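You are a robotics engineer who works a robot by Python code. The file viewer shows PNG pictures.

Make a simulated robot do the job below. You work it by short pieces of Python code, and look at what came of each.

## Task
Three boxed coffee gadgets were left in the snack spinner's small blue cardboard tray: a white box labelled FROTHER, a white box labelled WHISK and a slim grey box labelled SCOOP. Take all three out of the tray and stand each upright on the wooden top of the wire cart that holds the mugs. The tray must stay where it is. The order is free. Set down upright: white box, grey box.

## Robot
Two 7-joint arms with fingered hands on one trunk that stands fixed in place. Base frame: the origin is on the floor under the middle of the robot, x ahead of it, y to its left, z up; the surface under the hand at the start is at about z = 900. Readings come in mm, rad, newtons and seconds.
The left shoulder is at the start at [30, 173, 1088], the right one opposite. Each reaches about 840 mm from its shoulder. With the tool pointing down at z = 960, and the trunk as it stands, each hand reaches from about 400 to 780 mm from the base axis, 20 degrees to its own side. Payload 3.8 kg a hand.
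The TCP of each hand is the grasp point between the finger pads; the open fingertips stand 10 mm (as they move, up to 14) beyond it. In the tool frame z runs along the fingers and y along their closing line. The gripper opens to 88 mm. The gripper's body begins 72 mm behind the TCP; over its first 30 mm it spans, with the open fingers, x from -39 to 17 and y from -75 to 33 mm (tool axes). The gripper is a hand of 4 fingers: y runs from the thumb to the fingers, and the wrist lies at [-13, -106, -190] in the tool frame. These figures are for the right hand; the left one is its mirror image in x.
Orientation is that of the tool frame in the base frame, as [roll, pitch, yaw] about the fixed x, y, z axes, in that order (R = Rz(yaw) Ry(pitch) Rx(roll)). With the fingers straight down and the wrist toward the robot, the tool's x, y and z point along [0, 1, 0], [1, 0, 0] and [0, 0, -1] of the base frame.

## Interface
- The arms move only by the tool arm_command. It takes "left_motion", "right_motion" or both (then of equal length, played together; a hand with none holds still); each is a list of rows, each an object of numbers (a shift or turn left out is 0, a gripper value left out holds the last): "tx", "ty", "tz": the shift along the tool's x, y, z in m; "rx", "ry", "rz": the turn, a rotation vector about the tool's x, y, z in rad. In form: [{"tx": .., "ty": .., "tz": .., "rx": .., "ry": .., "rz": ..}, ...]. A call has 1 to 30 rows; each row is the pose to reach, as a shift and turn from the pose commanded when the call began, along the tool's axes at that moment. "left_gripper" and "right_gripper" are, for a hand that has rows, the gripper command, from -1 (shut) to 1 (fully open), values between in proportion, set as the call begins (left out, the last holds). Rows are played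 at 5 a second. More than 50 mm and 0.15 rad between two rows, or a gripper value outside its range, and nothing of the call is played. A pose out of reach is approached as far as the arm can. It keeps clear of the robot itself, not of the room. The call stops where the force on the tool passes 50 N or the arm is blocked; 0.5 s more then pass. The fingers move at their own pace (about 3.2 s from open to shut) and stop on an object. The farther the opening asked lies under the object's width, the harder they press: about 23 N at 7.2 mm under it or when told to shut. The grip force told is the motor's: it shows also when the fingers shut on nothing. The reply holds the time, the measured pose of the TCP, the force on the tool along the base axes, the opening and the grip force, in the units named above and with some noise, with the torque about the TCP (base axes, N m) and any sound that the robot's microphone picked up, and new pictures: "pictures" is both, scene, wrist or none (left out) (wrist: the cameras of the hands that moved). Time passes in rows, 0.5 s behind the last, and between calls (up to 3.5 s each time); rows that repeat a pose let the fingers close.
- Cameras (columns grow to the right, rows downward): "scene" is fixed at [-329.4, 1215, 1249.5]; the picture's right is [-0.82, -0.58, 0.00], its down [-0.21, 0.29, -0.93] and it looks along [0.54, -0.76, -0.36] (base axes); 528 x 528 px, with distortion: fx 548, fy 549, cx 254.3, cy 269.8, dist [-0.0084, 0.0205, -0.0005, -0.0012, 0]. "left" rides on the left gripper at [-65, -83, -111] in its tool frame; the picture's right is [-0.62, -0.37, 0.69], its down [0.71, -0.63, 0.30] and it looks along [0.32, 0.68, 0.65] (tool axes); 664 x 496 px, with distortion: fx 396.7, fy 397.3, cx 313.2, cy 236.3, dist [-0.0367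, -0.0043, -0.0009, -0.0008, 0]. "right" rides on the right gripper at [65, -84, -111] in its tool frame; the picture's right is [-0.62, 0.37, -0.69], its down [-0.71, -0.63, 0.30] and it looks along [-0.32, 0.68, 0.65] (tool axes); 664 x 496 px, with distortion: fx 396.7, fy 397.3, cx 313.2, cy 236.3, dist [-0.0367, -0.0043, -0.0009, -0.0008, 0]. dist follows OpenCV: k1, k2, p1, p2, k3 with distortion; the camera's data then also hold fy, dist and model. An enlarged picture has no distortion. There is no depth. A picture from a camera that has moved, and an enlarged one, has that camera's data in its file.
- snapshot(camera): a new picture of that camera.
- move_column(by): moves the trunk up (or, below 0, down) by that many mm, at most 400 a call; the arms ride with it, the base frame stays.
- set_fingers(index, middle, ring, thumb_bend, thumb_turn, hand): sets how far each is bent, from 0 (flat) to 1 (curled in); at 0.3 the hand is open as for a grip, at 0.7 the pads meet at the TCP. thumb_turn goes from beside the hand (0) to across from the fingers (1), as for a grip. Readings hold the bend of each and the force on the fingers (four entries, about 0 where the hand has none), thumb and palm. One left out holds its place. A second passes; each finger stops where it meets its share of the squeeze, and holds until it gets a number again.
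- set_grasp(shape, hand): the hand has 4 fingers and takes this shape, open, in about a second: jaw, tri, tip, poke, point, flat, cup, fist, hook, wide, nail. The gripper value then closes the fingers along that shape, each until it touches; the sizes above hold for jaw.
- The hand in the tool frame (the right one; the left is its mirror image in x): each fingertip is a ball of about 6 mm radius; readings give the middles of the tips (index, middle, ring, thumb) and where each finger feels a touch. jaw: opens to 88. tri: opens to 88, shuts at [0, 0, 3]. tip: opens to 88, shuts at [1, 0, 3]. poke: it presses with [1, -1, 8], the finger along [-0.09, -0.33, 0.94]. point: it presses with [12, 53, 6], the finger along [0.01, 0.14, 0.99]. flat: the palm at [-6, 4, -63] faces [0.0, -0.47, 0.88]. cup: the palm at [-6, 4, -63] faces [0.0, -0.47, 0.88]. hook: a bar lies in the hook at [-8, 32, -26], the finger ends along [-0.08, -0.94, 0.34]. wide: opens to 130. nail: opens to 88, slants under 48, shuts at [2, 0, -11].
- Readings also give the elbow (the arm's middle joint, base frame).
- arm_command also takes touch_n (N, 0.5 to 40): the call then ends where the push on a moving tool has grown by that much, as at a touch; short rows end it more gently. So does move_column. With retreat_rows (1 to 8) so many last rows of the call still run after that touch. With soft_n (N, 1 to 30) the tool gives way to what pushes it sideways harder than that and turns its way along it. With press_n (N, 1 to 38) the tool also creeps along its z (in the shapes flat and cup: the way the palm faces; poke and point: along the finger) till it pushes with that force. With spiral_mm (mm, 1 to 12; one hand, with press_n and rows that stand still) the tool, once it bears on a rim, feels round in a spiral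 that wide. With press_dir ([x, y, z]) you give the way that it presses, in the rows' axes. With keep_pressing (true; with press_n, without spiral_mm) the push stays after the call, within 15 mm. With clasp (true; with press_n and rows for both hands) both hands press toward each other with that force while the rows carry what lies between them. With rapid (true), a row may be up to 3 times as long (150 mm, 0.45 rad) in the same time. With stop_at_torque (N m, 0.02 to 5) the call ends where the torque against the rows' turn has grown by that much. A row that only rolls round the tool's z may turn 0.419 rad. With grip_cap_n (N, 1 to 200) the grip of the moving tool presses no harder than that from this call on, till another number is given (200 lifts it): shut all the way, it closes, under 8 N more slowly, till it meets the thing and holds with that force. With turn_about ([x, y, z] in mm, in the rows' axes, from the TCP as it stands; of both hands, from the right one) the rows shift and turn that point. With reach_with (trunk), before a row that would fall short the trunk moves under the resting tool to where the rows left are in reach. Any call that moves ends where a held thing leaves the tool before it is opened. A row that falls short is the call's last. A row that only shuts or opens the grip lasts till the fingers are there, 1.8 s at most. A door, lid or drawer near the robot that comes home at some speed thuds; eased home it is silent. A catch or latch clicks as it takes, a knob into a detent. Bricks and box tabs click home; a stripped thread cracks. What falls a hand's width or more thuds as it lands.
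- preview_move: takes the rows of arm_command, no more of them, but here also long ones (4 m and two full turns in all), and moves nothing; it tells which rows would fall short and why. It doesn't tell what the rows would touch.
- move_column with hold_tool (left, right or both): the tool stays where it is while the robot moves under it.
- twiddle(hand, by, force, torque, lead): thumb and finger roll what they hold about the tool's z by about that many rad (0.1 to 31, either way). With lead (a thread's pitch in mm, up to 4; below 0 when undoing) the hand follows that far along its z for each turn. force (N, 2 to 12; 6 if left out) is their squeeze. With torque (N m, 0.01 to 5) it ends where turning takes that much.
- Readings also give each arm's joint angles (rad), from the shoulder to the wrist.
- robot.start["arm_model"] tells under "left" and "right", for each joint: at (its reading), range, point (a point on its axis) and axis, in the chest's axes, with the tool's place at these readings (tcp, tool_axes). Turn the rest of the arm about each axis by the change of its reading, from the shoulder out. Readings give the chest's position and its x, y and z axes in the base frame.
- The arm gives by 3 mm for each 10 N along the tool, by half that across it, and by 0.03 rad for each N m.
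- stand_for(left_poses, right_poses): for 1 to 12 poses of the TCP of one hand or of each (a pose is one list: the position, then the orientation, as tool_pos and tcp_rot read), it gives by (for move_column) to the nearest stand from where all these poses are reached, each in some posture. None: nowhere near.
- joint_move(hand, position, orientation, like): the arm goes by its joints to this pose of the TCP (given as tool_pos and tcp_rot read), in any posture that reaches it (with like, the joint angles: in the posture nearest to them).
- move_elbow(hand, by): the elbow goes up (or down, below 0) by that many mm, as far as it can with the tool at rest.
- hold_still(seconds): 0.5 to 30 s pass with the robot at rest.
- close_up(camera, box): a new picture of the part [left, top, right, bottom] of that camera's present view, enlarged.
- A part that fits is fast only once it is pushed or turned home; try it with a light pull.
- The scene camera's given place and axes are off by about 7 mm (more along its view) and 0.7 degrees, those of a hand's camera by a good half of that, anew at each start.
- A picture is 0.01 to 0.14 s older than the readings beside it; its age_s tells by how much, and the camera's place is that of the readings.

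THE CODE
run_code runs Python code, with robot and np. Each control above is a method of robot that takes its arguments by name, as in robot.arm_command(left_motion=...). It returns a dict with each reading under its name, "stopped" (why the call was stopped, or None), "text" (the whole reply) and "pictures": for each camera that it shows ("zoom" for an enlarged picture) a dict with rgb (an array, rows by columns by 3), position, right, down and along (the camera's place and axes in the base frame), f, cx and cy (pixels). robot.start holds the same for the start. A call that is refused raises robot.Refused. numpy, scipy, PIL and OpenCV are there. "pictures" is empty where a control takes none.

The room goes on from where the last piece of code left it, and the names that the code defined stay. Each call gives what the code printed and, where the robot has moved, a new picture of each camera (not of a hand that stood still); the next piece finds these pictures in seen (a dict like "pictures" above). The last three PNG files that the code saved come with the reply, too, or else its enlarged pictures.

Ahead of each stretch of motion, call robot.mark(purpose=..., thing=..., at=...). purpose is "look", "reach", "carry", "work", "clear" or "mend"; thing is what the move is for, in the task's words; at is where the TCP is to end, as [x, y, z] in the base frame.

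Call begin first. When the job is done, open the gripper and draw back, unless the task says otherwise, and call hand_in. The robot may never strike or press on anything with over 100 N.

Request:
begin()

```text
The code runs in /workdir/runs/start0.
time_s: 0.0
left_tool_pos: [302.7, 455.3, 1152.3]
left_tcp_rot: [3.141, 0.0, 1.57]
left_ft_force: [-0.2, 0.6, 0.5]
left_ft_torque: [0.02, -0.02, -0.02]
left_finger_gap: 87.5
left_gripper_force: 0.1
left_shape: jaw
left_bend: [0.3, 0.3, 0.3, 0.3, 0.97]
left_finger forces: [0.0, 0.1, 0.1, 0.1, 0.0, 0.1]
left_fingertips: [[-5.2, 48.4, 2.1], [8.3, 50.5, 2.8], [23.5, 49.5, 0.4], [0.5, -50.6, 0.8]]
left_joint angles: [0.613, -0.264, -0.18, 1.881, 0.265, 0.853, -1.026]
left_elbow: [-16.1, 262.1, 1395.5]
right_tool_pos: [497.5, 94.4, 1151.4]
right_tcp_rot: [-3.141, 0.002, 1.57]
right_ft_force: [1.2, -0.4, 0.1]
right_ft_torque: [-0.04, -0.02, -0.02]
right_finger_gap: 87.5
right_gripper_force: 0.0
right_shape: jaw
right_bend: [0.3, 0.3, 0.3, 0.3, 0.97]
right_finger forces: [0.1, 0.0, 0.1, 0.0, 0.0, 0.0]
right_fingertips: [[4.4, 49.2, 2.4], [-9.4, 50.2, 2.8], [-23.4, 49.9, 0.3], [0.3, -49.3, 0.3]]
right_joint angles: [-0.6, 0.581, 0.201, 1.459, -0.946, 1.025, 1.119]
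right_elbow: [196.4, -147.1, 1365.1]
trunk travel left (down, up): [-95.0, 495.0]
chest position: [0.2, 1.4, 1087.7]
chest axes: [[1.0, 0.0, -0.0002], [0.0, 1.0, -0.0001], [0.0002, 0.0001, 1.0]]
at 0 s; pictures: scene, right, left
```

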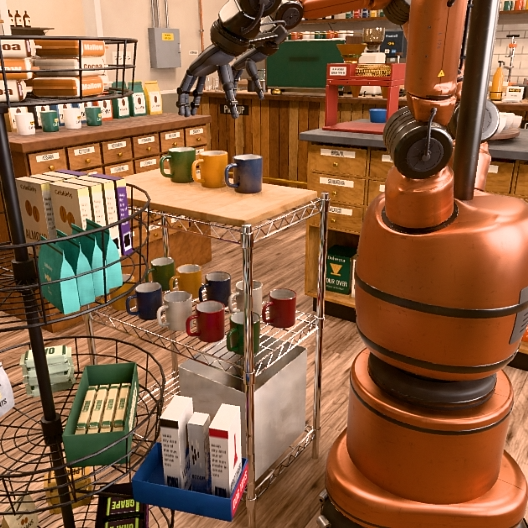

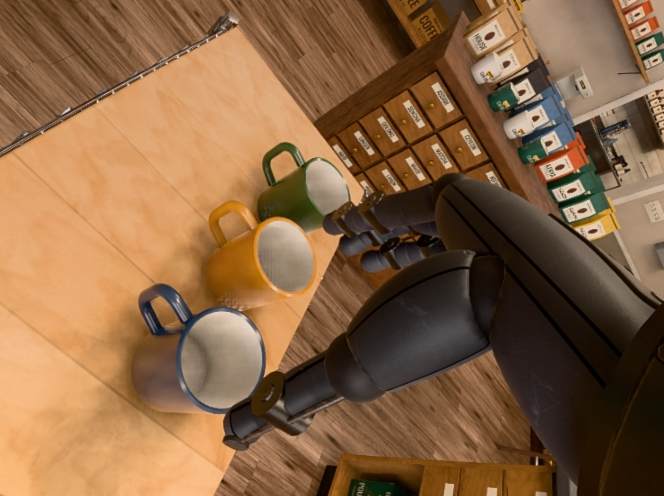

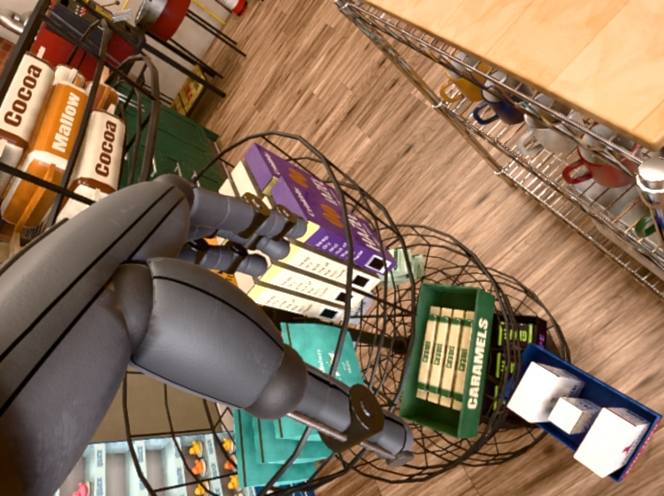

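```python
import json
from PIL import Image
st=robot.start
print(st.keys())
for k,p in st['pictures'].items():
    print(k,{a:(b if a!='rgb' else b.shape) for a,b in p.items()})
print(json.dumps(st['arm_model'],default=lambda o:np.asarray(o).tolist()))
z1=robot.close_up(camera='scene',box=[120,380,268,528])
z2=robot.close_up(camera='left',box=[490,330,664,496])
for z in (z1,z2):
    p=z['pictures']['zoom']; print({a:(b if a!='rgb' else b.shape) for a,b in p.items()})
```

```text
dict_keys(['stopped', 'text', 'time_s', 'left_tool_pos', 'left_tcp_rot', 'left_ft_force', 'left_ft_torque', 'left_finger_gap', 'left_gripper_force', 'left_shape', 'left_bend', 'left_finger forces', 'left_fingertips', 'left_joint angles', 'left_elbow', 'right_tool_pos', 'right_tcp_rot', 'right_ft_force', 'right_ft_torque', 'right_finger_gap', 'right_gripper_force', 'right_shape', 'right_bend', 'right_finger forces', 'right_fingertips', 'right_joint angles', 'right_elbow', 'trunk travel left (down, up)', 'chest position', 'chest axes', 'pictures', 'arm_model'])
scene {'position': array([-329.4, 1215. , 1249.5]), 'right': array([-0.8174, -0.5761,  0.    ]), 'down': array([-0.2058,  0.292 , -0.934 ]), 'along': array([ 0.5381, -0.7634, -0.3573]), 'f': 548.0, 'cx': 254.3, 'cy': 269.8, 'fy': 549.0, 'dist': array([-0.0084,  0.0205, -0.0005, -0.0012,  0.    ]), 'model': 'radial', 'age_s': 0.093, 'rgb': (528, 528, 3)}
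right {'position': array([ 414.4,  158. , 1262.1]), 'right': array([ 0.3661, -0.6213,  0.6928]), 'down': array([-0.6305, -0.7133, -0.3064]), 'along': array([ 0.6845, -0.3246, -0.6528]), 'f': 396.7, 'cx': 313.2, 'cy': 236.3, 'fy': 397.3, 'dist': array([-0.0367, -0.0043, -0.0009, -0.0008,  0.    ]), 'model': 'radial', 'age_s': 0.079, 'rgb': (496, 664, 3)}
left {'position': array([ 217.9,  390.6, 1263.6]), 'right': array([-0.3675, -0.6199, -0.6933]), 'down': array([-0.6297,  0.7144, -0.305 ]), 'along': array([ 0.6845,  0.3244, -0.653 ]), 'f': 396.7, 'cx': 313.2, 'cy': 236.3, 'fy': 397.3, 'dist': array([-0.0367, -0.0043, -0.0009, -0.0008,  0.    ]), 'model': 'radial', 'age_s': 0.094, 'rgb': (496, 664, 3)}
{"left": {"at": [0.61261, -0.26372, -0.18012, 1.88199, 0.26494, 0.85364, -1.02678], "range": [[-2.25147, 2.25147], [-1.46608, 2.05949], [-2.56563, 2.56563], [0.03491, 2.56563], [-2.86234, 2.86234], [-2.00713, 2.00713], [-3.00197, 3.00197]], "point": [[29.8, 119.1, -148.3], [29.8, 173.3, 0.3], [9.2, 191.7, 93.0], [-15.1, 260.8, 309.4], [52.3, 336.7, 314.2], [195.4, 467.2, 255.5], [237.6, 467.2, 199.6]], "axis": [[-0.0002, 0.3428, 0.9394], [-0.575, 0.7686, -0.2805], [0.2135, -0.1901, -0.9583], [-0.7072, 0.6467, -0.2858], [-0.7071, -0.645, 0.2899], [-0.6833, 0.5176, -0.515], [-0.602, -0.0001, 0.7985]], "slides": [false, false, false, false, false, false, false], "tcp": [301.4, 454.6, 65.7], "tool_axes": [[-0.0001, 1.0, 0.0001], [1.0, 0.0001, 0.0002], [0.0002, 0.0001, -1.0]]}, "right": {"at": [-0.59987, 0.58085, 0.20036, 1.4591, -0.94632, 1.02503, 1.11911], "range": [[-2.25147, 2.25147], [-1.46608, 2.05949], [-2.56563, 2.56563], [0.03491, 2.56563], [-2.86234, 2.86234], [-2.00713, 2.00713], [-3.00197, 3.00197]], "point": [[29.8, -119.3, -148.3], [29.8, -173.6, 0.2], [73.6, -173.2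, 86.5], [195.8, -144.8, 277.4], [267.7, -74.5, 292.0], [391.3, 81.1, 253.8], [433.5, 81.1, 197.9]], "axis": [[0.0002, 0.343, -0.9393], [-0.5646, 0.7753, 0.283], [0.4528, 0.0042, 0.8916], [-0.6906, 0.6342, 0.3477], [0.6109, 0.7688, -0.1889], [-0.7178, 0.4372, -0.5418], [0.6026, 0.0002, -0.7981]], "slides": [false, false, false, false, false, false, false], "tcp": [497.4, 93.8, 64.1], "tool_axes": [[0.0005, 1.0, 0.0007], [1.0, -0.0005, 0.0009], [0.0009, 0.0007, -1.0]]}}
{'position': array([-329.4, 1215. , 1249.5]), 'right': array([-0.8174, -0.5761,  0.    ]), 'down': array([-0.2058,  0.292 , -0.934 ]), 'along': array([ 0.5381, -0.7634, -0.3573]), 'f': 1953.1, 'cx': 478.6, 'cy': -392.4, 'age_s': 0.093, 'rgb': (528, 528, 3)}
{'position': array([ 217.9,  390.6, 1263.6]), 'right': array([-0.3675, -0.6199, -0.6933]), 'down': array([-0.6297,  0.7144, -0.305 ]), 'along': array([ 0.6845,  0.3244, -0.653 ]), 'f': 1084.3, 'cx': -360.2, 'cy': -258.8, 'age_s': 0.094, 'rgb': (498, 664, 3)}
at 0 s; pictures: 002_zoom.png, 003_zoom.png
```

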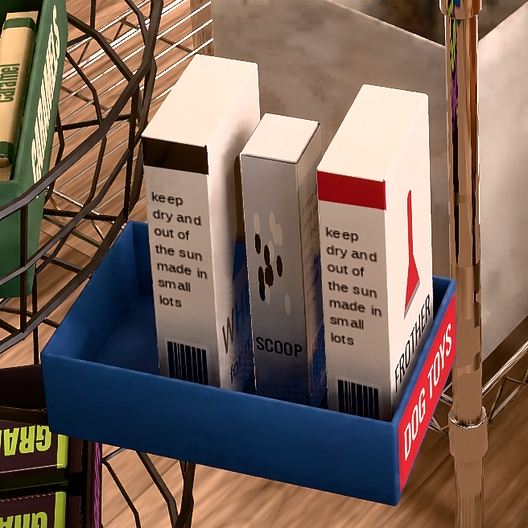

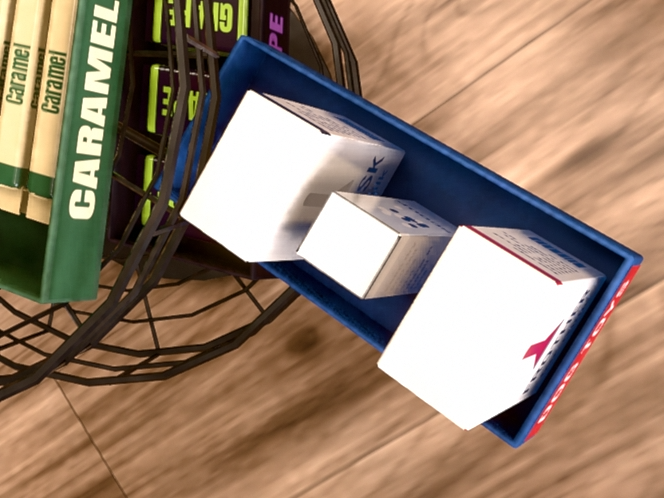

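```python
import cv2
from scipy.spatial.transform import Rotation as Rot
np.set_printoptions(precision=1,suppress=True)
def ray(p,uv):
    K=np.array([[p['f'],0,p['cx']],[0,p.get('fy',p['f']),p['cy']],[0,0,1.]])
    d=p.get('dist',None)
    xy=cv2.undistortPoints(np.array([[uv]],float),K,None if d is None else np.array(d,float))[0,0]
    v=xy[0]*np.array(p['right'])+xy[1]*np.array(p['down'])+np.array(p['along'])
    return np.array(p['position'],float),v/np.linalg.norm(v)
def tri(*obs):
    A=np.zeros((3,3));b=np.zeros(3);rs=[]
    for p,uv in obs:
        o,v=ray(p,uv);M=np.eye(3)-np.outer(v,v);A+=M;b+=M@o;rs.append((o,M))
    X=np.linalg.solve(A,b)
    return X,[round(float(np.linalg.norm(M@(X-o))),1) for o,M in rs]
def onz(p,uv,z):
    o,v=ray(p,uv);return o+v*(z-o[2])/v[2]
def proj(p,X):
    X=np.atleast_2d(np.array(X,float))-np.array(p['position'])
    C=np.stack([X@p['right'],X@p['down'],X@p['along']],1)
    K=np.array([[p['f'],0,p['cx']],[0,p.get('fy',p['f']),p['cy']],[0,0,1.]])
    d=p.get('dist',np.zeros(5))
    return cv2.projectPoints(C,np.zeros(3),np.zeros(3),K,np.array(d,float))[0][:,0]
S=z1['pictures']['zoom'];L=z2['pictures']['zoom']
S0=st['pictures']['scene'];L0=st['pictures']['left'];R0=st['pictures']['right']
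cs={'whisk':[((195,55),(250,90)),((257,63),(328,132)),((206,146),(250,261)),((143,138),(180,213))],
'scoop':[((266,114),(334,192)),((320,122),(399,235)),((296,163),(364,298)),((242,153),(298,253))],
'frother':[((362,85),(459,225)),((428,93),(561,284)),((385,181),(466,430)),((318,170),(378,365))],
'tray':[((131,222),(243,37)),((456,280),(643,258)),((394,424),(518,447)),((42,352),(155,187))]}
T={}
for k,v in cs.items():
    P=[]
    for a,b in v:
        X,e=tri((S,a),(L,b));P.append(X);print(k,X,e)
    P=np.array(P);T[k]=P
    print(' centre',P.mean(0),'sides',[round(float(np.linalg.norm(P[i]-P[(i+1)%4])),1) for i in range(4)],[round(float(np.degrees(np.arctan2(*(P[i]-P[(i+1)%4])[[1,0]]))),1) for i in range(4)])
z3=robot.close_up(camera='scene',box=[100,120,350,370])
z4=robot.close_up(camera='scene',box=[0,230,298,528])
z5=robot.close_up(camera='scene',box=[0,0,300,300])
```

```text
whisk [377.  509.6 591.2] [3.5, 3.5]
whisk [341.  494.4 591. ] [2.8, 2.8]
whisk [314.4 568.7 589. ] [3.8, 3.8]
whisk [349.7 582.7 588.2] [4.6, 4.6]
 centre [345.5 538.8 589.8] sides [39.1, 78.9, 38.0, 78.1] [22.9, -70.3, -158.4, 110.4]
scoop [319.5 514.3 576.1] [4.3, 4.3]
scoop [289.1 503.6 577. ] [5.1, 5.1]
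scoop [276.9 538.1 575. ] [4.3, 4.3]
scoop [306.9 549.2 575.8] [4.4, 4.4]
 centre [298.1 526.3 576. ] sides [32.3, 36.6, 32.0, 37.1] [19.2, -70.5, -159.8, 109.8]
frother [278.4 477.5 591.2] [4.7, 4.7]
frother [241.6 462.9 591.9] [4.5, 4.5]
frother [215.8 537.6 589.4] [5.2, 5.2]
frother [251.2 550.3 589.1] [4.9, 4.9]
 centre [246.7 507.1 590.4] sides [39.6, 79.1, 37.7, 77.8] [21.6, -70.9, -160.3, 110.5]
tray [438.2 514.9 447.1] [4.6, 4.6]
tray [239.3 440.  445.4] [4.6, 4.6]
tray [200.1 554.1 444.8] [5.4, 5.4]
tray [399.3 626.7 445.9] [4.5, 4.5]
 centre [319.2 533.9 445.8] sides [212.6, 120.6, 212.0, 118.3] [20.6, -71.0, -160.0, 109.2]
at 0 s; pictures: 004_zoom.png, 005_zoom.png, 006_zoom.png
```

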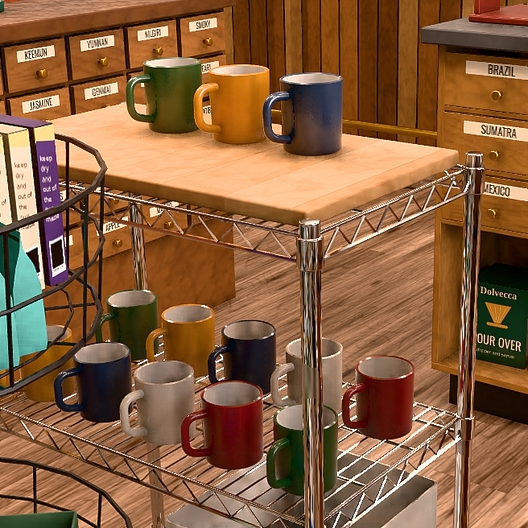

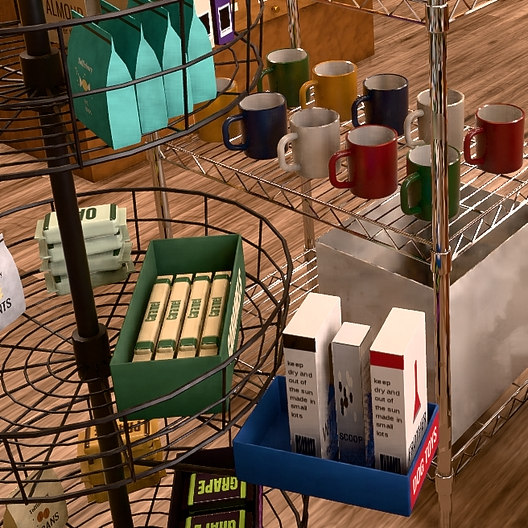

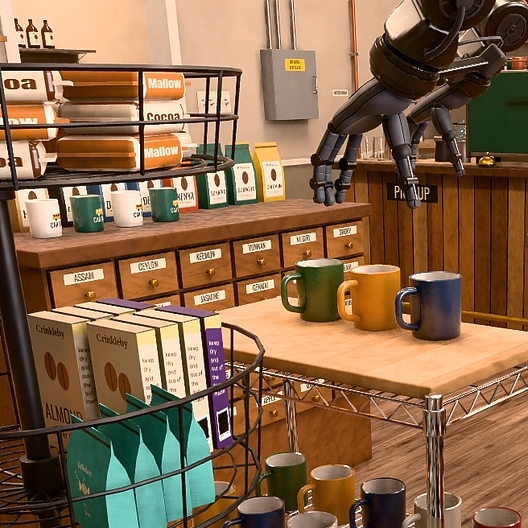

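```python
def up(p,name,box=None,s=2):
    im=Image.fromarray(p['rgb'].astype(np.uint8))
    if box: im=im.crop(box)
    im=im.resize((int(im.width*s),int(im.height*s)),Image.LANCZOS);im.save(name)
up(S0,'s0.png');up(L0,'l0.png');up(R0,'r0.png')
```

```text
at 0 s; pictures: s0.png, l0.png, r0.png
```

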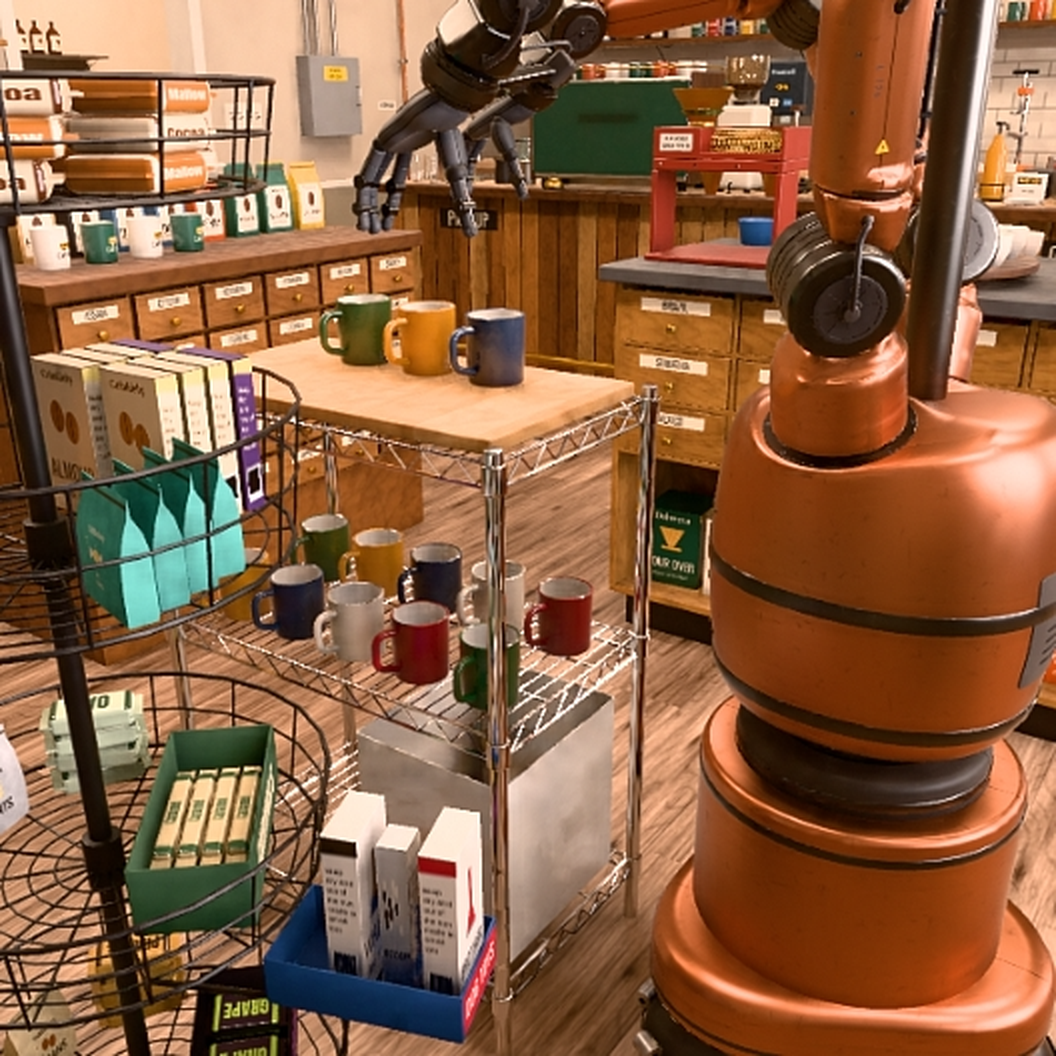

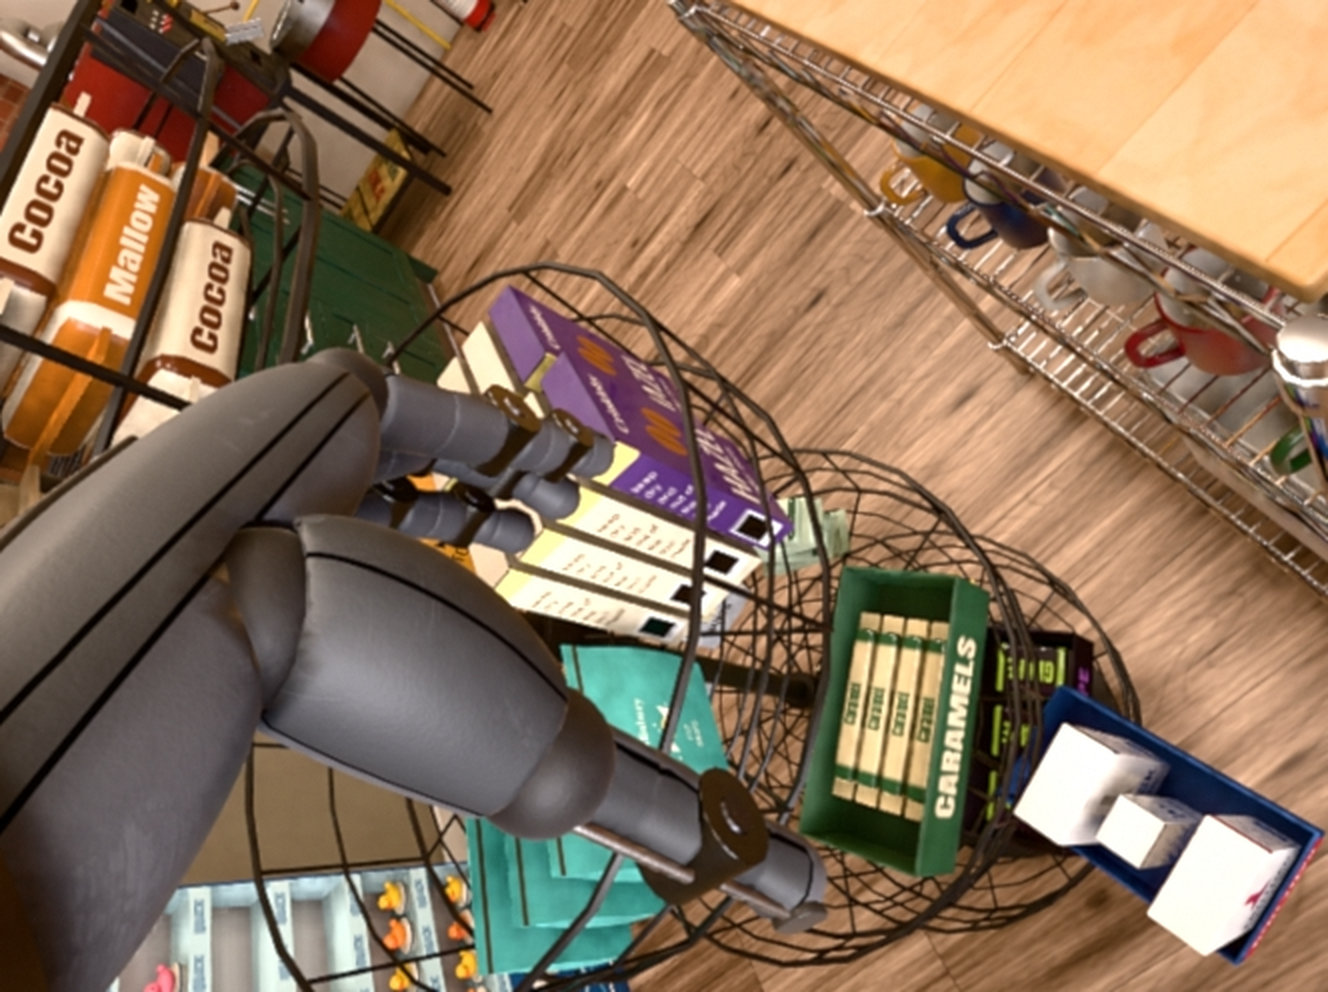

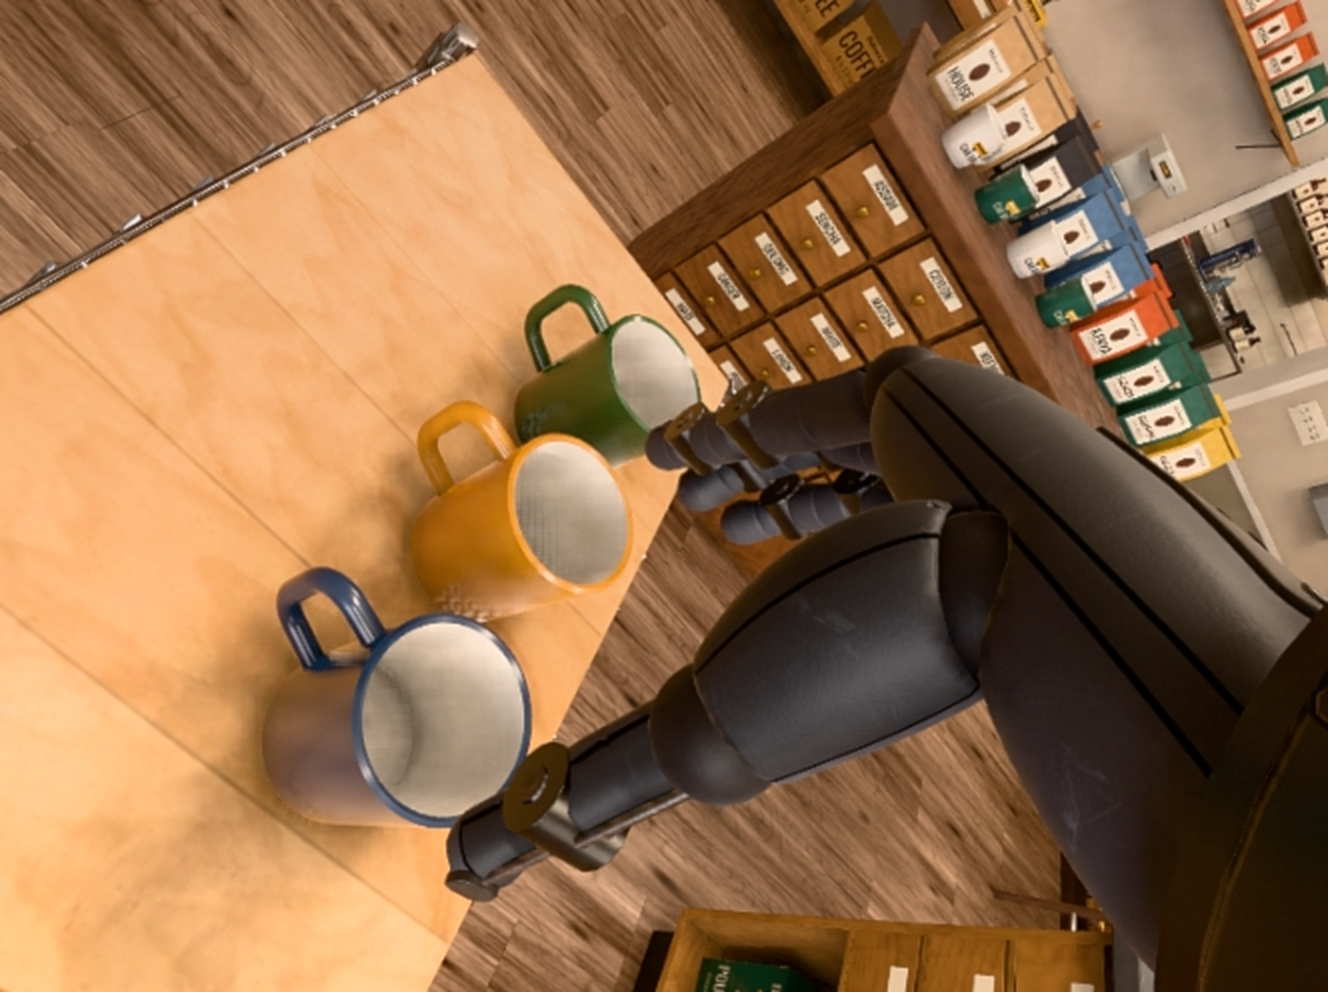

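```python
h=lambda a:(a[0]/2-0.25,a[1]/2-0.25)
print('post near-left top',tri((S0,h((493,452))),(L0,h((1312,345)))))
print('board corner',tri((S0,h((494,441))),(L0,h((1322,287)))))
print('blue mug rim',tri((S0,h((496,314))),(R0,h((443,720)))))
print('yellow mug rim',tri((S0,h((427,305))),(R0,h((570,513)))))
print('green mug rim',tri((S0,h((364,299))),(R0,h((654,375)))))
for n,p,uv in [('S board nl',S0,(494,441)),('S board nr',S0,(636,383)),('S edge',S0,(260,396)),('L edge',L0,(740,0)),('L edge',L0,(1322,287)),('R far-left',R0,(474,55)),('R far right',R0,(728,378)),('R left edge',R0,(0,315)),('R right edge',R0,(430,990))]:
    print(n,onz(p,h(uv),900))
print('hub mid',tri((S0,h((103,850))),(L0,h((800,690)))))
from scipy.optimize import least_squares
def fitc(obs,x0):
    def f(x):
        return [np.linalg.norm(onz(p,h(uv),x[2])[:2]-x[:2])-x[3] for p,uv in obs]
    r=least_squares(f,x0);return r.x,np.array(r.fun)
rim3=[(S0,u) for u in [(262,370),(295,392),(297,412),(262,435),(200,458),(130,477),(50,490)]]+[(L0,u) for u in [(440,310),(540,265),(600,275),(655,325),(690,430),(700,560),(685,680),(620,860),(530,985)]]
print('rim3',fitc(rim3,[600,700,1000,230]))
rim2=[(S0,u) for u in [(170,675),(240,682),(300,710),(325,750),(320,800),(275,860),(200,905),(110,935),(20,945)]]+[(L0,u) for u in [(830,452),(905,475),(975,545),(1005,650),(1008,760),(975,850),(900,915),(820,935)]]
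print('rim2',fitc(rim2,[600,700,650,230]))
rim4=[(S0,u) for u in [(273,82)]]+[(L0,u) for u in [(210,45),(205,130),(175,240),(140,350),(100,450)]]
for p,u in rim4: print(onz(p,h(u),1300))
```

```text
post near-left top (array([347.4, 289.4, 913.6]), [2.5, 2.5])
board corner (array([358.4, 272.2, 920.2]), [2.4, 2.4])
blue mug rim (array([ 520.7,   45.7, 1013.3]), [4.1, 4.1])
yellow mug rim (array([ 629.2,   49.3, 1015.3]), [0.5, 0.5])
green mug rim (array([ 742.3,   49.5, 1012.8]), [0.9, 0.9])
S board nl [397.6 214.1 900. ]
S board nr [ 409.6 -147.7  900. ]
S edge [788.2 216.4 900. ]
L edge [863.7 265.1 900. ]
L edge [368.9 266.5 900. ]
R far-left [964.2 259.8 900. ]
R far right [968.  -60.5 900. ]
R left edge [576.6 260.  900. ]
R right edge [475.1 -67.2 900. ]
hub mid (array([555. , 692.5, 555. ]), [6.6, 6.6])
rim3 (array([ 550.3,  694.4, 1011.8,  233.4]), array([ 7.7, -1.7,  0.6, -2.3, -1.8,  3.9,  4.6, -4.2, -0.8,  1.3,  2.2,
       -0.9, -0.7, -0.9, -2.7, -4.2]))
rim2 (array([558.1, 687.4, 625.4, 230.6]), array([  3.9,   8.4,   7.1,   4.6,   6.2,  11.1,   9.6,   6.4,  -0.1,
        -5.5,  -4. ,  -4.7, -11. ,  -5.6,  -2.9,  -8.5, -15. ]))
[ 923.2   22.8 1300. ]
[-176.4  305.8 1300. ]
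[ -74.6  303.3 1300. ]
[ -26.1  284.8 1300. ]
[   5.7  265.2 1300. ]
[  21.5  241.5 1300. ]
at 0 s; pictures: none, as the robot has not moved
```

```python
AM=st['arm_model']['left']
def fk(q,chest=np.array([0.2,1.4,1087.7])):
    R=np.eye(3);t=np.zeros(3);pts=[]
    for i in range(7):
        p=np.array(AM['point'][i]);a=np.array(AM['axis'][i]);a=a/np.linalg.norm(a)
        pts.append(R@p+t+chest)
        Ri=Rot.from_rotvec(a*(q[i]-AM['at'][i])).as_matrix()
        t=R@(p-Ri@p)+t;R=R@Ri
    return R@np.array(AM['tcp'])+t+chest,R@np.array(AM['tool_axes']).T,np.array(pts)
def ori(az,tilt=0,pitch=0):
    a=np.radians(az);y=np.array([np.cos(a),np.sin(a),0]);z=np.array([0,0,-1.]);x=np.cross(y,z)
    R=np.stack([x,y,z],1)
    return R@Rot.from_rotvec([0,-np.radians(tilt),0]).as_matrix()@Rot.from_rotvec([np.radians(pitch),0,0]).as_matrix()
def pose(r,hand='left'):
    return np.array(r[hand+'_tool_pos'],float),Rot.from_euler('xyz',r[hand+'_tcp_rot']).as_matrix()
def rows_of(path,p0,R0_):
    out=[]
    for p,R in path:
        t=R0_.T@(np.array(p)-p0)/1000;rv=Rot.from_matrix(R0_.T@R).as_rotvec()
        out.append(dict(zip(['tx','ty','tz','rx','ry','rz'],map(float,[*t,*rv]))))
    return out
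print(ori(110,30).round(2).tolist())
cmd=(np.array(st['left_tool_pos'],float),pose(st)[1])
from scipy.interpolate import PchipInterpolator
def spline(way,step=35,astep=0.11,ease=True):
    # way: rows of x,y,z,az,tilt
    W=np.array(way,float)
    d=[max(np.linalg.norm(W[i+1,:3]-W[i,:3])/step,np.radians(np.linalg.norm(W[i+1,3:]-W[i,3:]))/astep,1e-3) for i in range(len(W)-1)]
    s=np.r_[0,np.cumsum(d)];f=PchipInterpolator(s,W,axis=0)
    n=int(np.ceil(s[-1]))+(2 if ease else 0)
    w=np.ones(n)
    if ease and n>4: w[0]=w[-1]=0.35;w[1]=w[-2]=0.7
    ss=np.cumsum(w)/w.sum()*s[-1]
    return [(v[:3],ori(*v[3:])) for v in f(ss)]
path=spline([[*cmd[0],0,0],[270,490,950,60,12],[235,505,720,110,28]])
print(len(path))
pv=robot.preview_move(left_motion=rows_of(path,*cmd));print(pv)
zh=robot.close_up(camera='scene',box=[165,0,305,140])
zl=robot.close_up(camera='left',box=[220,170,340,290])
zt=robot.close_up(camera='left',box=[320,370,440,490])
```

```text
[[-0.81, -0.34, 0.47], [-0.3, 0.94, 0.17], [-0.5, 0.0, -0.87]]
21
{'stopped': None, 'text': 'every row is in reach\nleft fingertips at the last pose, as now bent (base frame): [[222.0, 552.0, 721.0], [210.0, 549.0, 714.0], [197.0, 544.0, 710.0], [251.0, 458.0, 720.0]]', 'every row is in reach': '', 'left fingertips at the last pose, as now bent (base frame)': [[222.0, 552.0, 721.0], [210.0, 549.0, 714.0], [197.0, 544.0, 710.0], [251.0, 458.0, 720.0]], 'pictures': {}}
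at 0 s; pictures: scene, 008_zoom.png, 009_zoom.png, 010_zoom.png
```

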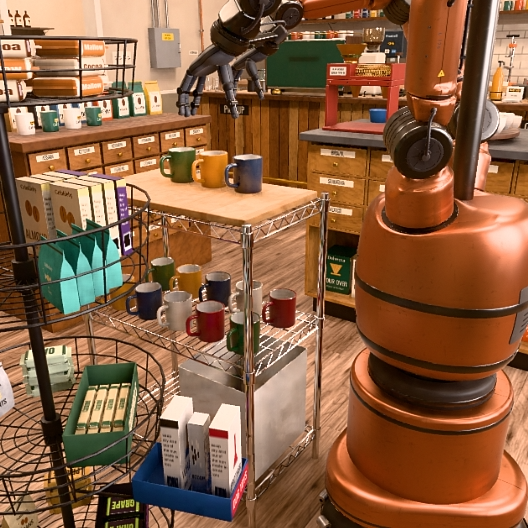

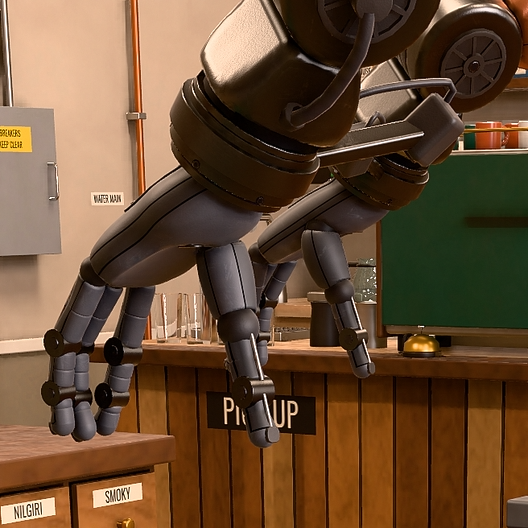

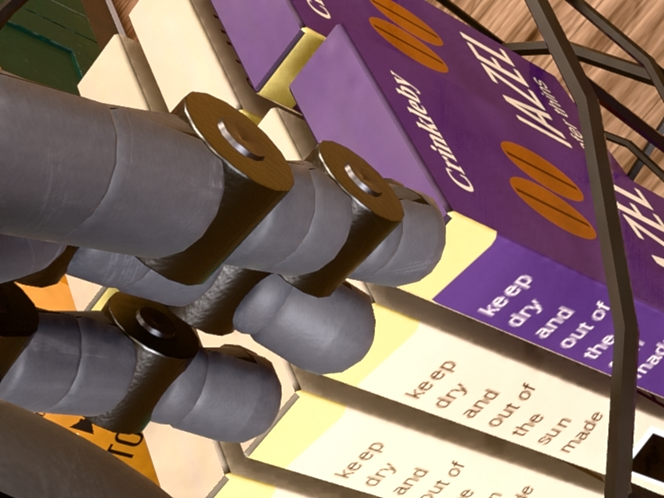

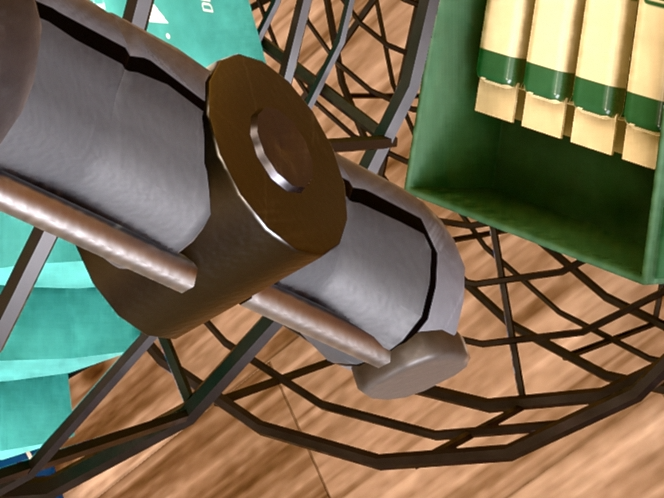

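```python
p0,Rr=pose(st)
tips=np.array(st['left_fingertips'])@Rr.T+p0
for z in (zh,zl,zt):
    P=z['pictures']['zoom'];print(P['f'],proj(P,tips).tolist(),6*P['f']/((tips-P['position'])@P['along']))
pr,Rq=pose(st,'right');print(proj(zh['pictures']['zoom'],np.array(st['right_fingertips'])@Rq.T+pr))
lo,hi=np.array(AM['range']).T
def ik(p,R,q0,w=0.5):
    def f(q):
        t,Q,_=fk(q);return np.r_[(t-p),300*Rot.from_matrix(Q@R.T).as_rotvec(),w*(q-q0)]
    r=least_squares(f,np.clip(q0,lo+1e-3,hi-1e-3),bounds=(lo,hi));return r.x,np.abs(r.fun[:6]).max()
def clear(pts):
    seg=np.r_[np.linspace(pts[1],pts[3],12),np.linspace(pts[3],pts[5],12),np.linspace(pts[5],pts[6],3)]
    d=np.maximum(np.maximum(np.array([335,-80,0])-seg,seg-np.array([950,302,922])),0)
    return round(float(np.linalg.norm(d,axis=1).min())),round(float((np.linalg.norm(seg[:,:2]-[553,692],axis=1)-234).min()))
def sim(path,q):
    q=np.array(q)
    for i,(p,R) in enumerate(path):
        q,e=ik(p,R,q);pts=fk(q)[2]
        if i%3==0 or i==len(path)-1: print(i,p,np.round(q,2).tolist(),'el',pts[3],'clr',clear(pts),round(e,1))
    return q
path=spline([[*cmd[0],0,0],[262,485,960,58,0],[262,510,740,110,0],[303,528,640,110,0],[305,529,555,110,0]])
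q=sim(path,st['left_joint angles'])
print(robot.preview_move(left_motion=rows_of(path,*cmd))['text'])
```

```text
2064.2 [[94.08152892653416, 448.37977670906366], [71.78899466145992, 451.99412782944455], [51.19956302543022, 449.5420483875331], [251.60026510007486, 459.36934373865574]] [12.6 12.7 12.9 13.4]
1644.4 [[405.539343170586, 214.2427655940668], [333.0174838557691, 289.74157748730704], [243.77394051121337, 380.9156422231392], [815.0040859072708, 1102.4116601629817]] [53.5 51.7 51.  83.8]
1578.1 [[-1.6697534313417037, -592.2075842957937], [-71.26762875651343, -519.7527831228903], [-156.91299226420224, -432.254734254235], [391.2859206824762, 260.15153302310966]] [51.3 49.6 48.9 80.4]
[[225.2 389.2]
 [236.8 388.5]
 [250.  383.3]
 [351.5 391.9]]
0 [ 300.4  456.4 1146.3] [0.62, -0.27, -0.17, 1.91, 0.26, 0.81, -1.0] el [ -16.   260.4 1397.4] clr (347, 155) 0.0
3 [ 283.9  464.9 1097.2] [0.74, -0.3, -0.12, 2.12, 0.21, 0.53, -0.8] el [ -17.9  248.3 1400.2] clr (347, 174) 0.0
6 [ 269.3  474.2 1037.5] [1.0, -0.25, 0.08, 2.3, 0.13, 0.2, -0.49] el [   7.7  247.3 1403.4] clr (314, 187) 0.0
9 [262.2 483.2 973.1] [1.98, -0.19, 1.02, 2.41, 0.34, -0.1, -0.36] el [  74.4  259.1 1398. ] clr (259, 188) 0.0
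12 [262.  491.6 903.7] [1.82, 0.35, 1.13, 2.4, 1.09, -0.85, -0.92] el [  29.8  398.9 1322.4] clr (202, 177) 0.0
15 [262.  499.4 827.9] [1.55, 0.71, 0.93, 2.27, 1.11, -1.26, -0.63] el [  62.7  466.2 1226.6] clr (149, 157) 0.0
18 [262.  509.1 746.4] [1.46, 0.97, 0.8, 2.08, 1.05, -1.37, -0.47] el [  87.3  489.  1144.1] clr (115, 140) 0.0
21 [299.9 526.9 656.1] [1.34, 1.24, 0.69, 1.74, 0.95, -1.31, -0.53] el [ 123.9  484.  1060.4] clr (121, 100) 0.0
24 [305.  529.  567.1] [1.28, 1.47, 0.61, 1.45, 0.86, -1.22, -0.55] el [141.5 462.3 987.5] clr (123, 95) 0.0
25 [305. 529. 555.] [1.28, 1.5, 0.6, 1.4, 0.85, -1.2, -0.55] el [143.6 457.8 977.7] clr (123, 95) 0.0
every row is in reach
left fingertips at the last pose, as now bent (base frame): [[291.0, 576.0, 554.0], [278.0, 572.0, 553.0], [265.0, 568.0, 556.0], [321.0, 482.0, 555.0]]
at 0 s; pictures: scene
```

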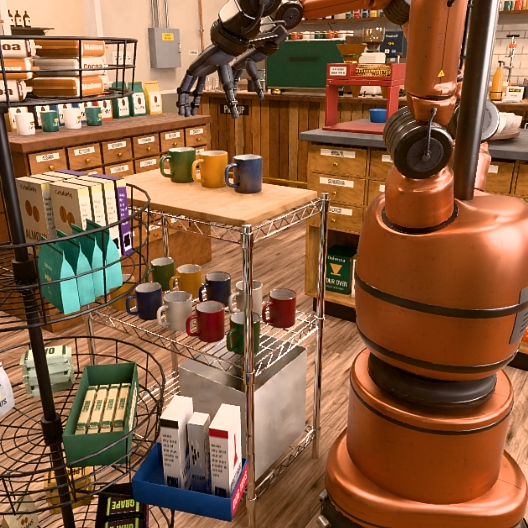

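```python
def brief(r):
    for k in ['stopped','time_s','left_tool_pos','left_tcp_rot','left_ft_force','left_ft_torque','left_finger_gap','left_gripper_force','left_bend','left_finger forces','left_fingertips','left_joint angles','left_elbow','chest position']:
        print(k,r.get(k))
    known=set(st.keys())
    print({k:v for k,v in r.items() if k not in known})
def go(path,grip=None,**kw):
    global cmd,last
    a=dict(left_motion=rows_of(path,*cmd),**kw)
    if grip is not None:a['left_gripper']=grip
    r=robot.arm_command(**a);last=r
    cmd=(np.array(path[-1][0],float),path[-1][1]) if not r['stopped'] else pose(r)
    brief(r);return r
cmd=(np.array([302.5,455.5,1152.5]),ori(0))
path=spline([[*cmd[0],0,0],[262,485,960,55,0],[262,510,740,110,0]])
robot.mark(purpose='reach',thing='grey box labelled SCOOP',at=[305,529,556])
r=go(path,grip=0.45)
```

```text
stopped None
time_s 4.9
left_tool_pos [261.6, 509.4, 737.1]
left_tcp_rot [3.139, -0.002, -2.792]
left_ft_force [0.0, 0.2, -0.2]
left_ft_torque [-0.03, -0.03, 0.02]
left_finger_gap 62.9
left_gripper_force 0.1
left_bend [0.41, 0.41, 0.41, 0.41, 0.99]
left_finger forces [0.0, 0.0, 0.0, 0.1, 0.1, 0.0]
left_fingertips [[-4.5, 38.3, 3.0], [8.6, 37.3, 2.5], [23.0, 38.0, -0.2], [-0.2, -38.6, 2.9]]
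left_joint angles [1.506, 1.045, 0.859, 2.061, 0.998, -1.429, -0.508]
left_elbow [75.2, 495.3, 1121.0]
chest position [0.2, 1.4, 1087.8]
{"left joints allow a turn about the tool's z of": [4.887, -4.189]}
at 5 s; pictures: scene, left
```

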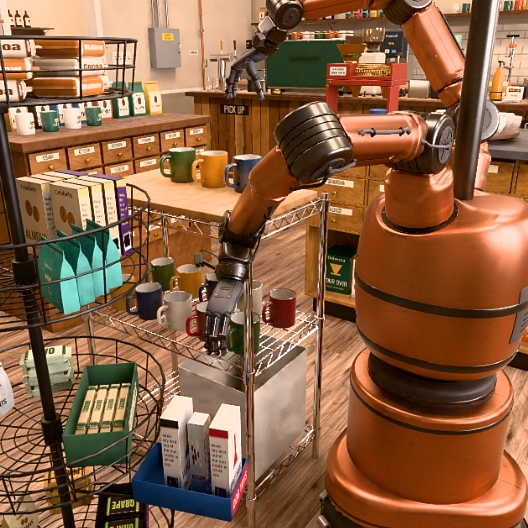

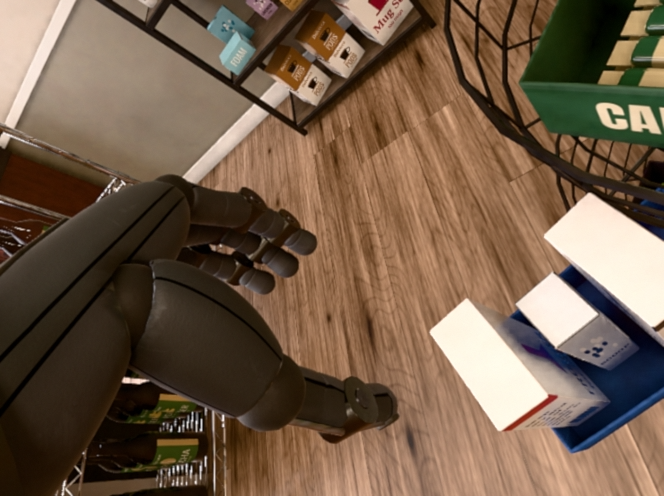

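```python
L1=seen['left'];S1=seen['scene'];r1=r
za=robot.close_up(camera='left',box=[420,260,664,460])
zb=robot.close_up(camera='left',box=[440,130,664,350])
zc=robot.close_up(camera='scene',box=[140,310,260,430])
A=za['pictures']['zoom'];B=zb['pictures']['zoom'];C=zc['pictures']['zoom']
for P in (L1,A,B,C):print(P['position'],P['f'],P['cx'],P['cy'],P['rgb'].shape)
print(za['text'])
p0,Rr=pose(r1);tips=np.array(r1['left_fingertips'])@Rr.T+p0
print(proj(C,tips),proj(L1,tips))
for k in T: print(k,proj(A,T[k]).round().tolist(),proj(B,T[k]).round().tolist())
```

```text
[350.6 452.8 849.6] 396.7 313.2 236.3 (496, 664, 3)
[350.6 452.8 849.6] 927.9 -212.5 -55.7 (498, 664, 3)
[350.6 452.8 849.6] 864.0 -152.1 239.6 (498, 664, 3)
[-329.4 1215.  1249.5] 2410.4 502.5 -176.3 (528, 528, 3)
2.34 times; it has an f, cx and cy of its own
[[284.9 221.9]
 [315.3 223.8]
 [347.4 223.6]
 [353.1 138.3]] [[310.1 238.9]
 [292.4 260.4]
 [269.  279.2]
 [387.7 399.7]]
whisk [[748.0, 43.0], [581.0, 176.0], [306.0, -58.0], [422.0, -165.0]] [[742.0, 332.0], [587.0, 455.0], [331.0, 237.0], [439.0, 138.0]]
scoop [[439.0, 134.0], [330.0, 213.0], [235.0, 107.0], [325.0, 29.0]] [[455.0, 416.0], [353.0, 490.0], [265.0, 391.0], [348.0, 319.0]]
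frother [[314.0, 329.0], [189.0, 424.0], [27.0, 171.0], [117.0, 91.0]] [[338.0, 598.0], [222.0, 686.0], [71.0, 450.0], [155.0, 376.0]]
tray [[1036.0, 62.0], [384.0, 487.0], [163.0, 195.0], [611.0, -179.0]] [[1010.0, 349.0], [404.0, 745.0], [198.0, 473.0], [615.0, 124.0]]
at 5 s; pictures: 016_zoom.png, 017_zoom.png, 018_zoom.png
```

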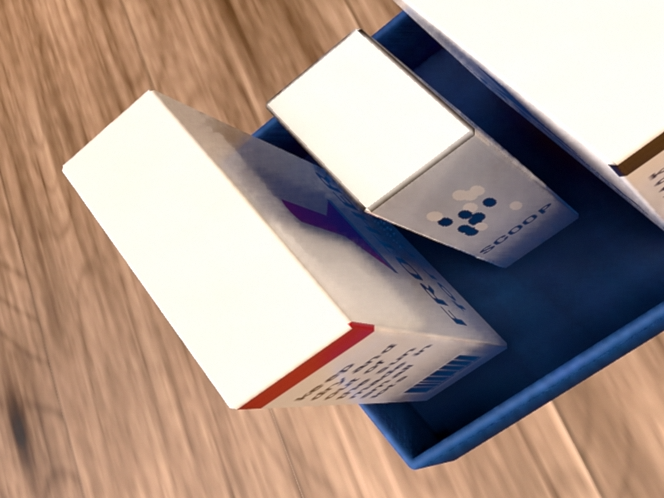

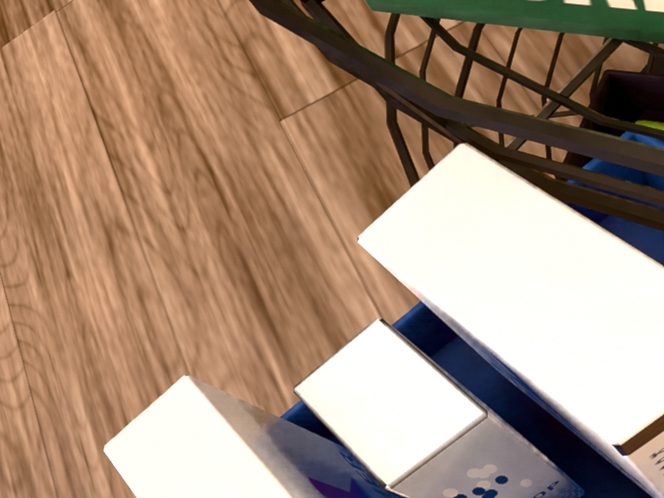

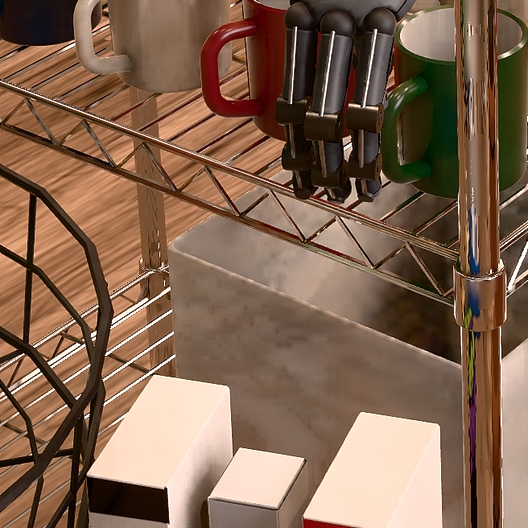

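```python
def corr(p,x):
    q=dict(p);M=np.stack([p['right'],p['down'],p['along']],1)
    q['position']=np.array(p['position'])+M@x[:3];M2=M@Rot.from_rotvec(x[3:6]).as_matrix()
    q['right'],q['down'],q['along']=M2.T;return q
def tipsw(r,hand='left'):
    p,R=pose(r,hand);return np.array(r[hand+'_fingertips'])@R.T+p
ZH,ZL,ZT=[z['pictures']['zoom'] for z in (zh,zl,zt)]
t0=tipsw(st);t1=tipsw(r1)
known=[('s',ZH,t0[0],(106,423),3),('s',ZH,t0[1],(84,428),3),('s',ZH,t0[2],(62,423),3),('s',ZH,t0[3],(264,433),3),('s',ZH,tipsw(st,'right')[3],(363,368),3),
('s',C,t1[0],(303,188),3),('s',C,t1[1],(337,190),3),('s',C,t1[2],(369,188),3),
('l',ZL,t0[0],(398,238),10),('l',ZL,t0[1],(325,323),10),('l',ZL,t0[2],(233,395),10),('l',ZT,t0[3],(378,280),14),
('l',L1,t1[0],(305,243),2.5),('l',L1,t1[1],(287,265),2.5),('l',L1,t1[2],(263,283),2.5)]
obs={}
for k,v in cs.items():
    for i,(a,b) in enumerate(v): obs[k,i]=[('s',S,a,2),('l',L,b,2.5)]
obs['whisk',1]+=[('l',B,(616,446),3)];obs['whisk',2]+=[('l',B,(357,239),3)];obs['whisk',3]+=[('l',B,(464,142),3)]
for i,uv in enumerate([(475,130),(367,212),(266,106),(360,28)]):obs['scoop',i]+=[('l',A,uv,3)]
for i,uv in enumerate([(354,324),(231,412),(61,168),(152,89)]):obs['frother',i]+=[('l',A,uv,3)]
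obs['tray',1]+=[('l',A,(414,470),4)]
def bundle():
    keys=list(obs);X0=np.array([tri(*[(o[1],o[2]) for o in obs[k]])[0] for k in keys])
    def f(x):
        c={'s':x[:6],'l':x[6:12]};X=x[12:].reshape(-1,3)
        res=[x[:3]/np.array([5,5,9]),x[3:6]/0.01,x[6:9]/3,x[9:12]/0.006]
        for w,p,Xk,uv,s in known:res.append((proj(corr(p,c[w]),Xk)[0]-uv)/s)
        for k,Xk in zip(keys,X):
            for w,p,uv,s in obs[k]:res.append((proj(corr(p,c[w]),Xk)[0]-uv)/s)
        return np.concatenate(res)
    r=least_squares(f,np.r_[np.zeros(12),X0.ravel()],x_scale=np.r_[[1,1,1,.002,.002,.002]*2,np.ones(X0.size)],loss='soft_l1')
    print('rms',np.sqrt(np.mean(r.fun**2)),np.abs(r.fun).max(),r.x[:3],np.degrees(r.x[3:6]),r.x[6:9],np.degrees(r.x[9:12]))
    return r.x[:6],r.x[6:12],dict(zip(keys,r.x[12:].reshape(-1,3)))
xs,xl,PT=bundle()
def rep():
  for k in cs:
    P=np.array([PT[k,i] for i in range(4)]);T[k]=P;print(k,P.round(1).tolist())
    print(' centre',P.mean(0),'sides',[round(float(np.linalg.norm(P[i]-P[(i+1)%4])),1) for i in range(4)],[round(float(np.degrees(np.arctan2(*(P[i]-P[(i+1)%4])[[1,0]]))),1) for i in range(4)])
rep()
def zon(p,uv,xy):
    o,v=ray(p,uv);t=((np.array(xy)[:2]-o[:2])@v[:2])/(v[:2]@v[:2]);return o+t*v
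Ac=corr(A,xl)
print('bottoms',zon(Ac,(579,216),PT['scoop',0]),zon(Ac,(505,268),PT['scoop',1]),zon(Ac,(507,346),PT['frother',0]))
def cc(p):
    return corr(p,xs if abs(p['position'][1]-1215)<1 else xl)
print('rim3',fitc([(cc(p),u) for p,u in rim3],[600,700,1000,230]))
H=lambda a:(2*a[0]+.5,2*a[1]+.5)
print('rim2',fitc([(cc(p),u) for p,u in rim2]+[(cc(B),H(u)) for u in [(275,5),(355,58),(450,108),(560,135),(660,157)]],[600,700,650,230]))
```

```text
rms 0.4726717238538862 1.9456773331799695 [-0.9  3.4 -5.1] [-0.6 -0.4  0.4] [ 1.6 -2.2 -0.3] [-0.1 -0.  -0. ]
whisk [[385.5, 513.5, 570.0], [348.5, 499.0, 570.6], [320.3, 574.4, 569.8], [356.6, 588.7, 568.9]]
 centre [352.7 543.9 569.8] sides [39.8, 80.5, 39.0, 80.6] [21.4, -69.5, -158.4, 111.0]
scoop [[326.8, 518.4, 555.0], [295.3, 506.9, 555.8], [282.3, 542.8, 555.1], [313.8, 554.1, 555.2]]
 centre [304.6 530.5 555.2] sides [33.5, 38.2, 33.5, 37.9] [20.2, -70.0, -160.3, 110.0]
frother [[284.4, 480.1, 570.2], [246.8, 465.8, 570.9], [220.0, 542.1, 570.0], [256.4, 555.2, 569.4]]
 centre [251.9 510.8 570.1] sides [40.2, 80.9, 38.7, 80.1] [20.9, -70.6, -160.2, 110.5]
tray [[449.1, 519.4, 421.8], [245.2, 443.2, 420.8], [204.3, 559.4, 422.6], [408.1, 633.9, 423.2]]
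 centre [326.7 539.  422.1] sides [217.7, 123.3, 216.9, 121.6] [20.5, -70.6, -159.9, 109.7]
bottoms [326.9 518.5 362.4] [295.3 506.8 361.2] [284.1 479.2 369.3]
rim3 (array([ 564.1,  698.4, 1000.5,  237.2]), array([ 0.8, -2.6,  2.4, -0.2, -1.7,  1.4, -0.4, -0.7, -0.1,  1.1,  1.5,
       -1.5, -0.7,  0.1,  0. ,  0.6]))
rim2 (array([565.7, 690.9, 607.2, 231.7]), array([  3. ,   4.1,   1.3,  -1.2,   1. ,   6.4,   5.4,   3.3,  -1.5,
        -1.3,  -1. ,  -2.5,  -9.4,  -3.7,  -0.4,  -5.4, -11. ,   5.1,
         3.7,   3.9,   0.7,  -0.5]))
at 5 s; pictures: none, as the robot has not moved
```

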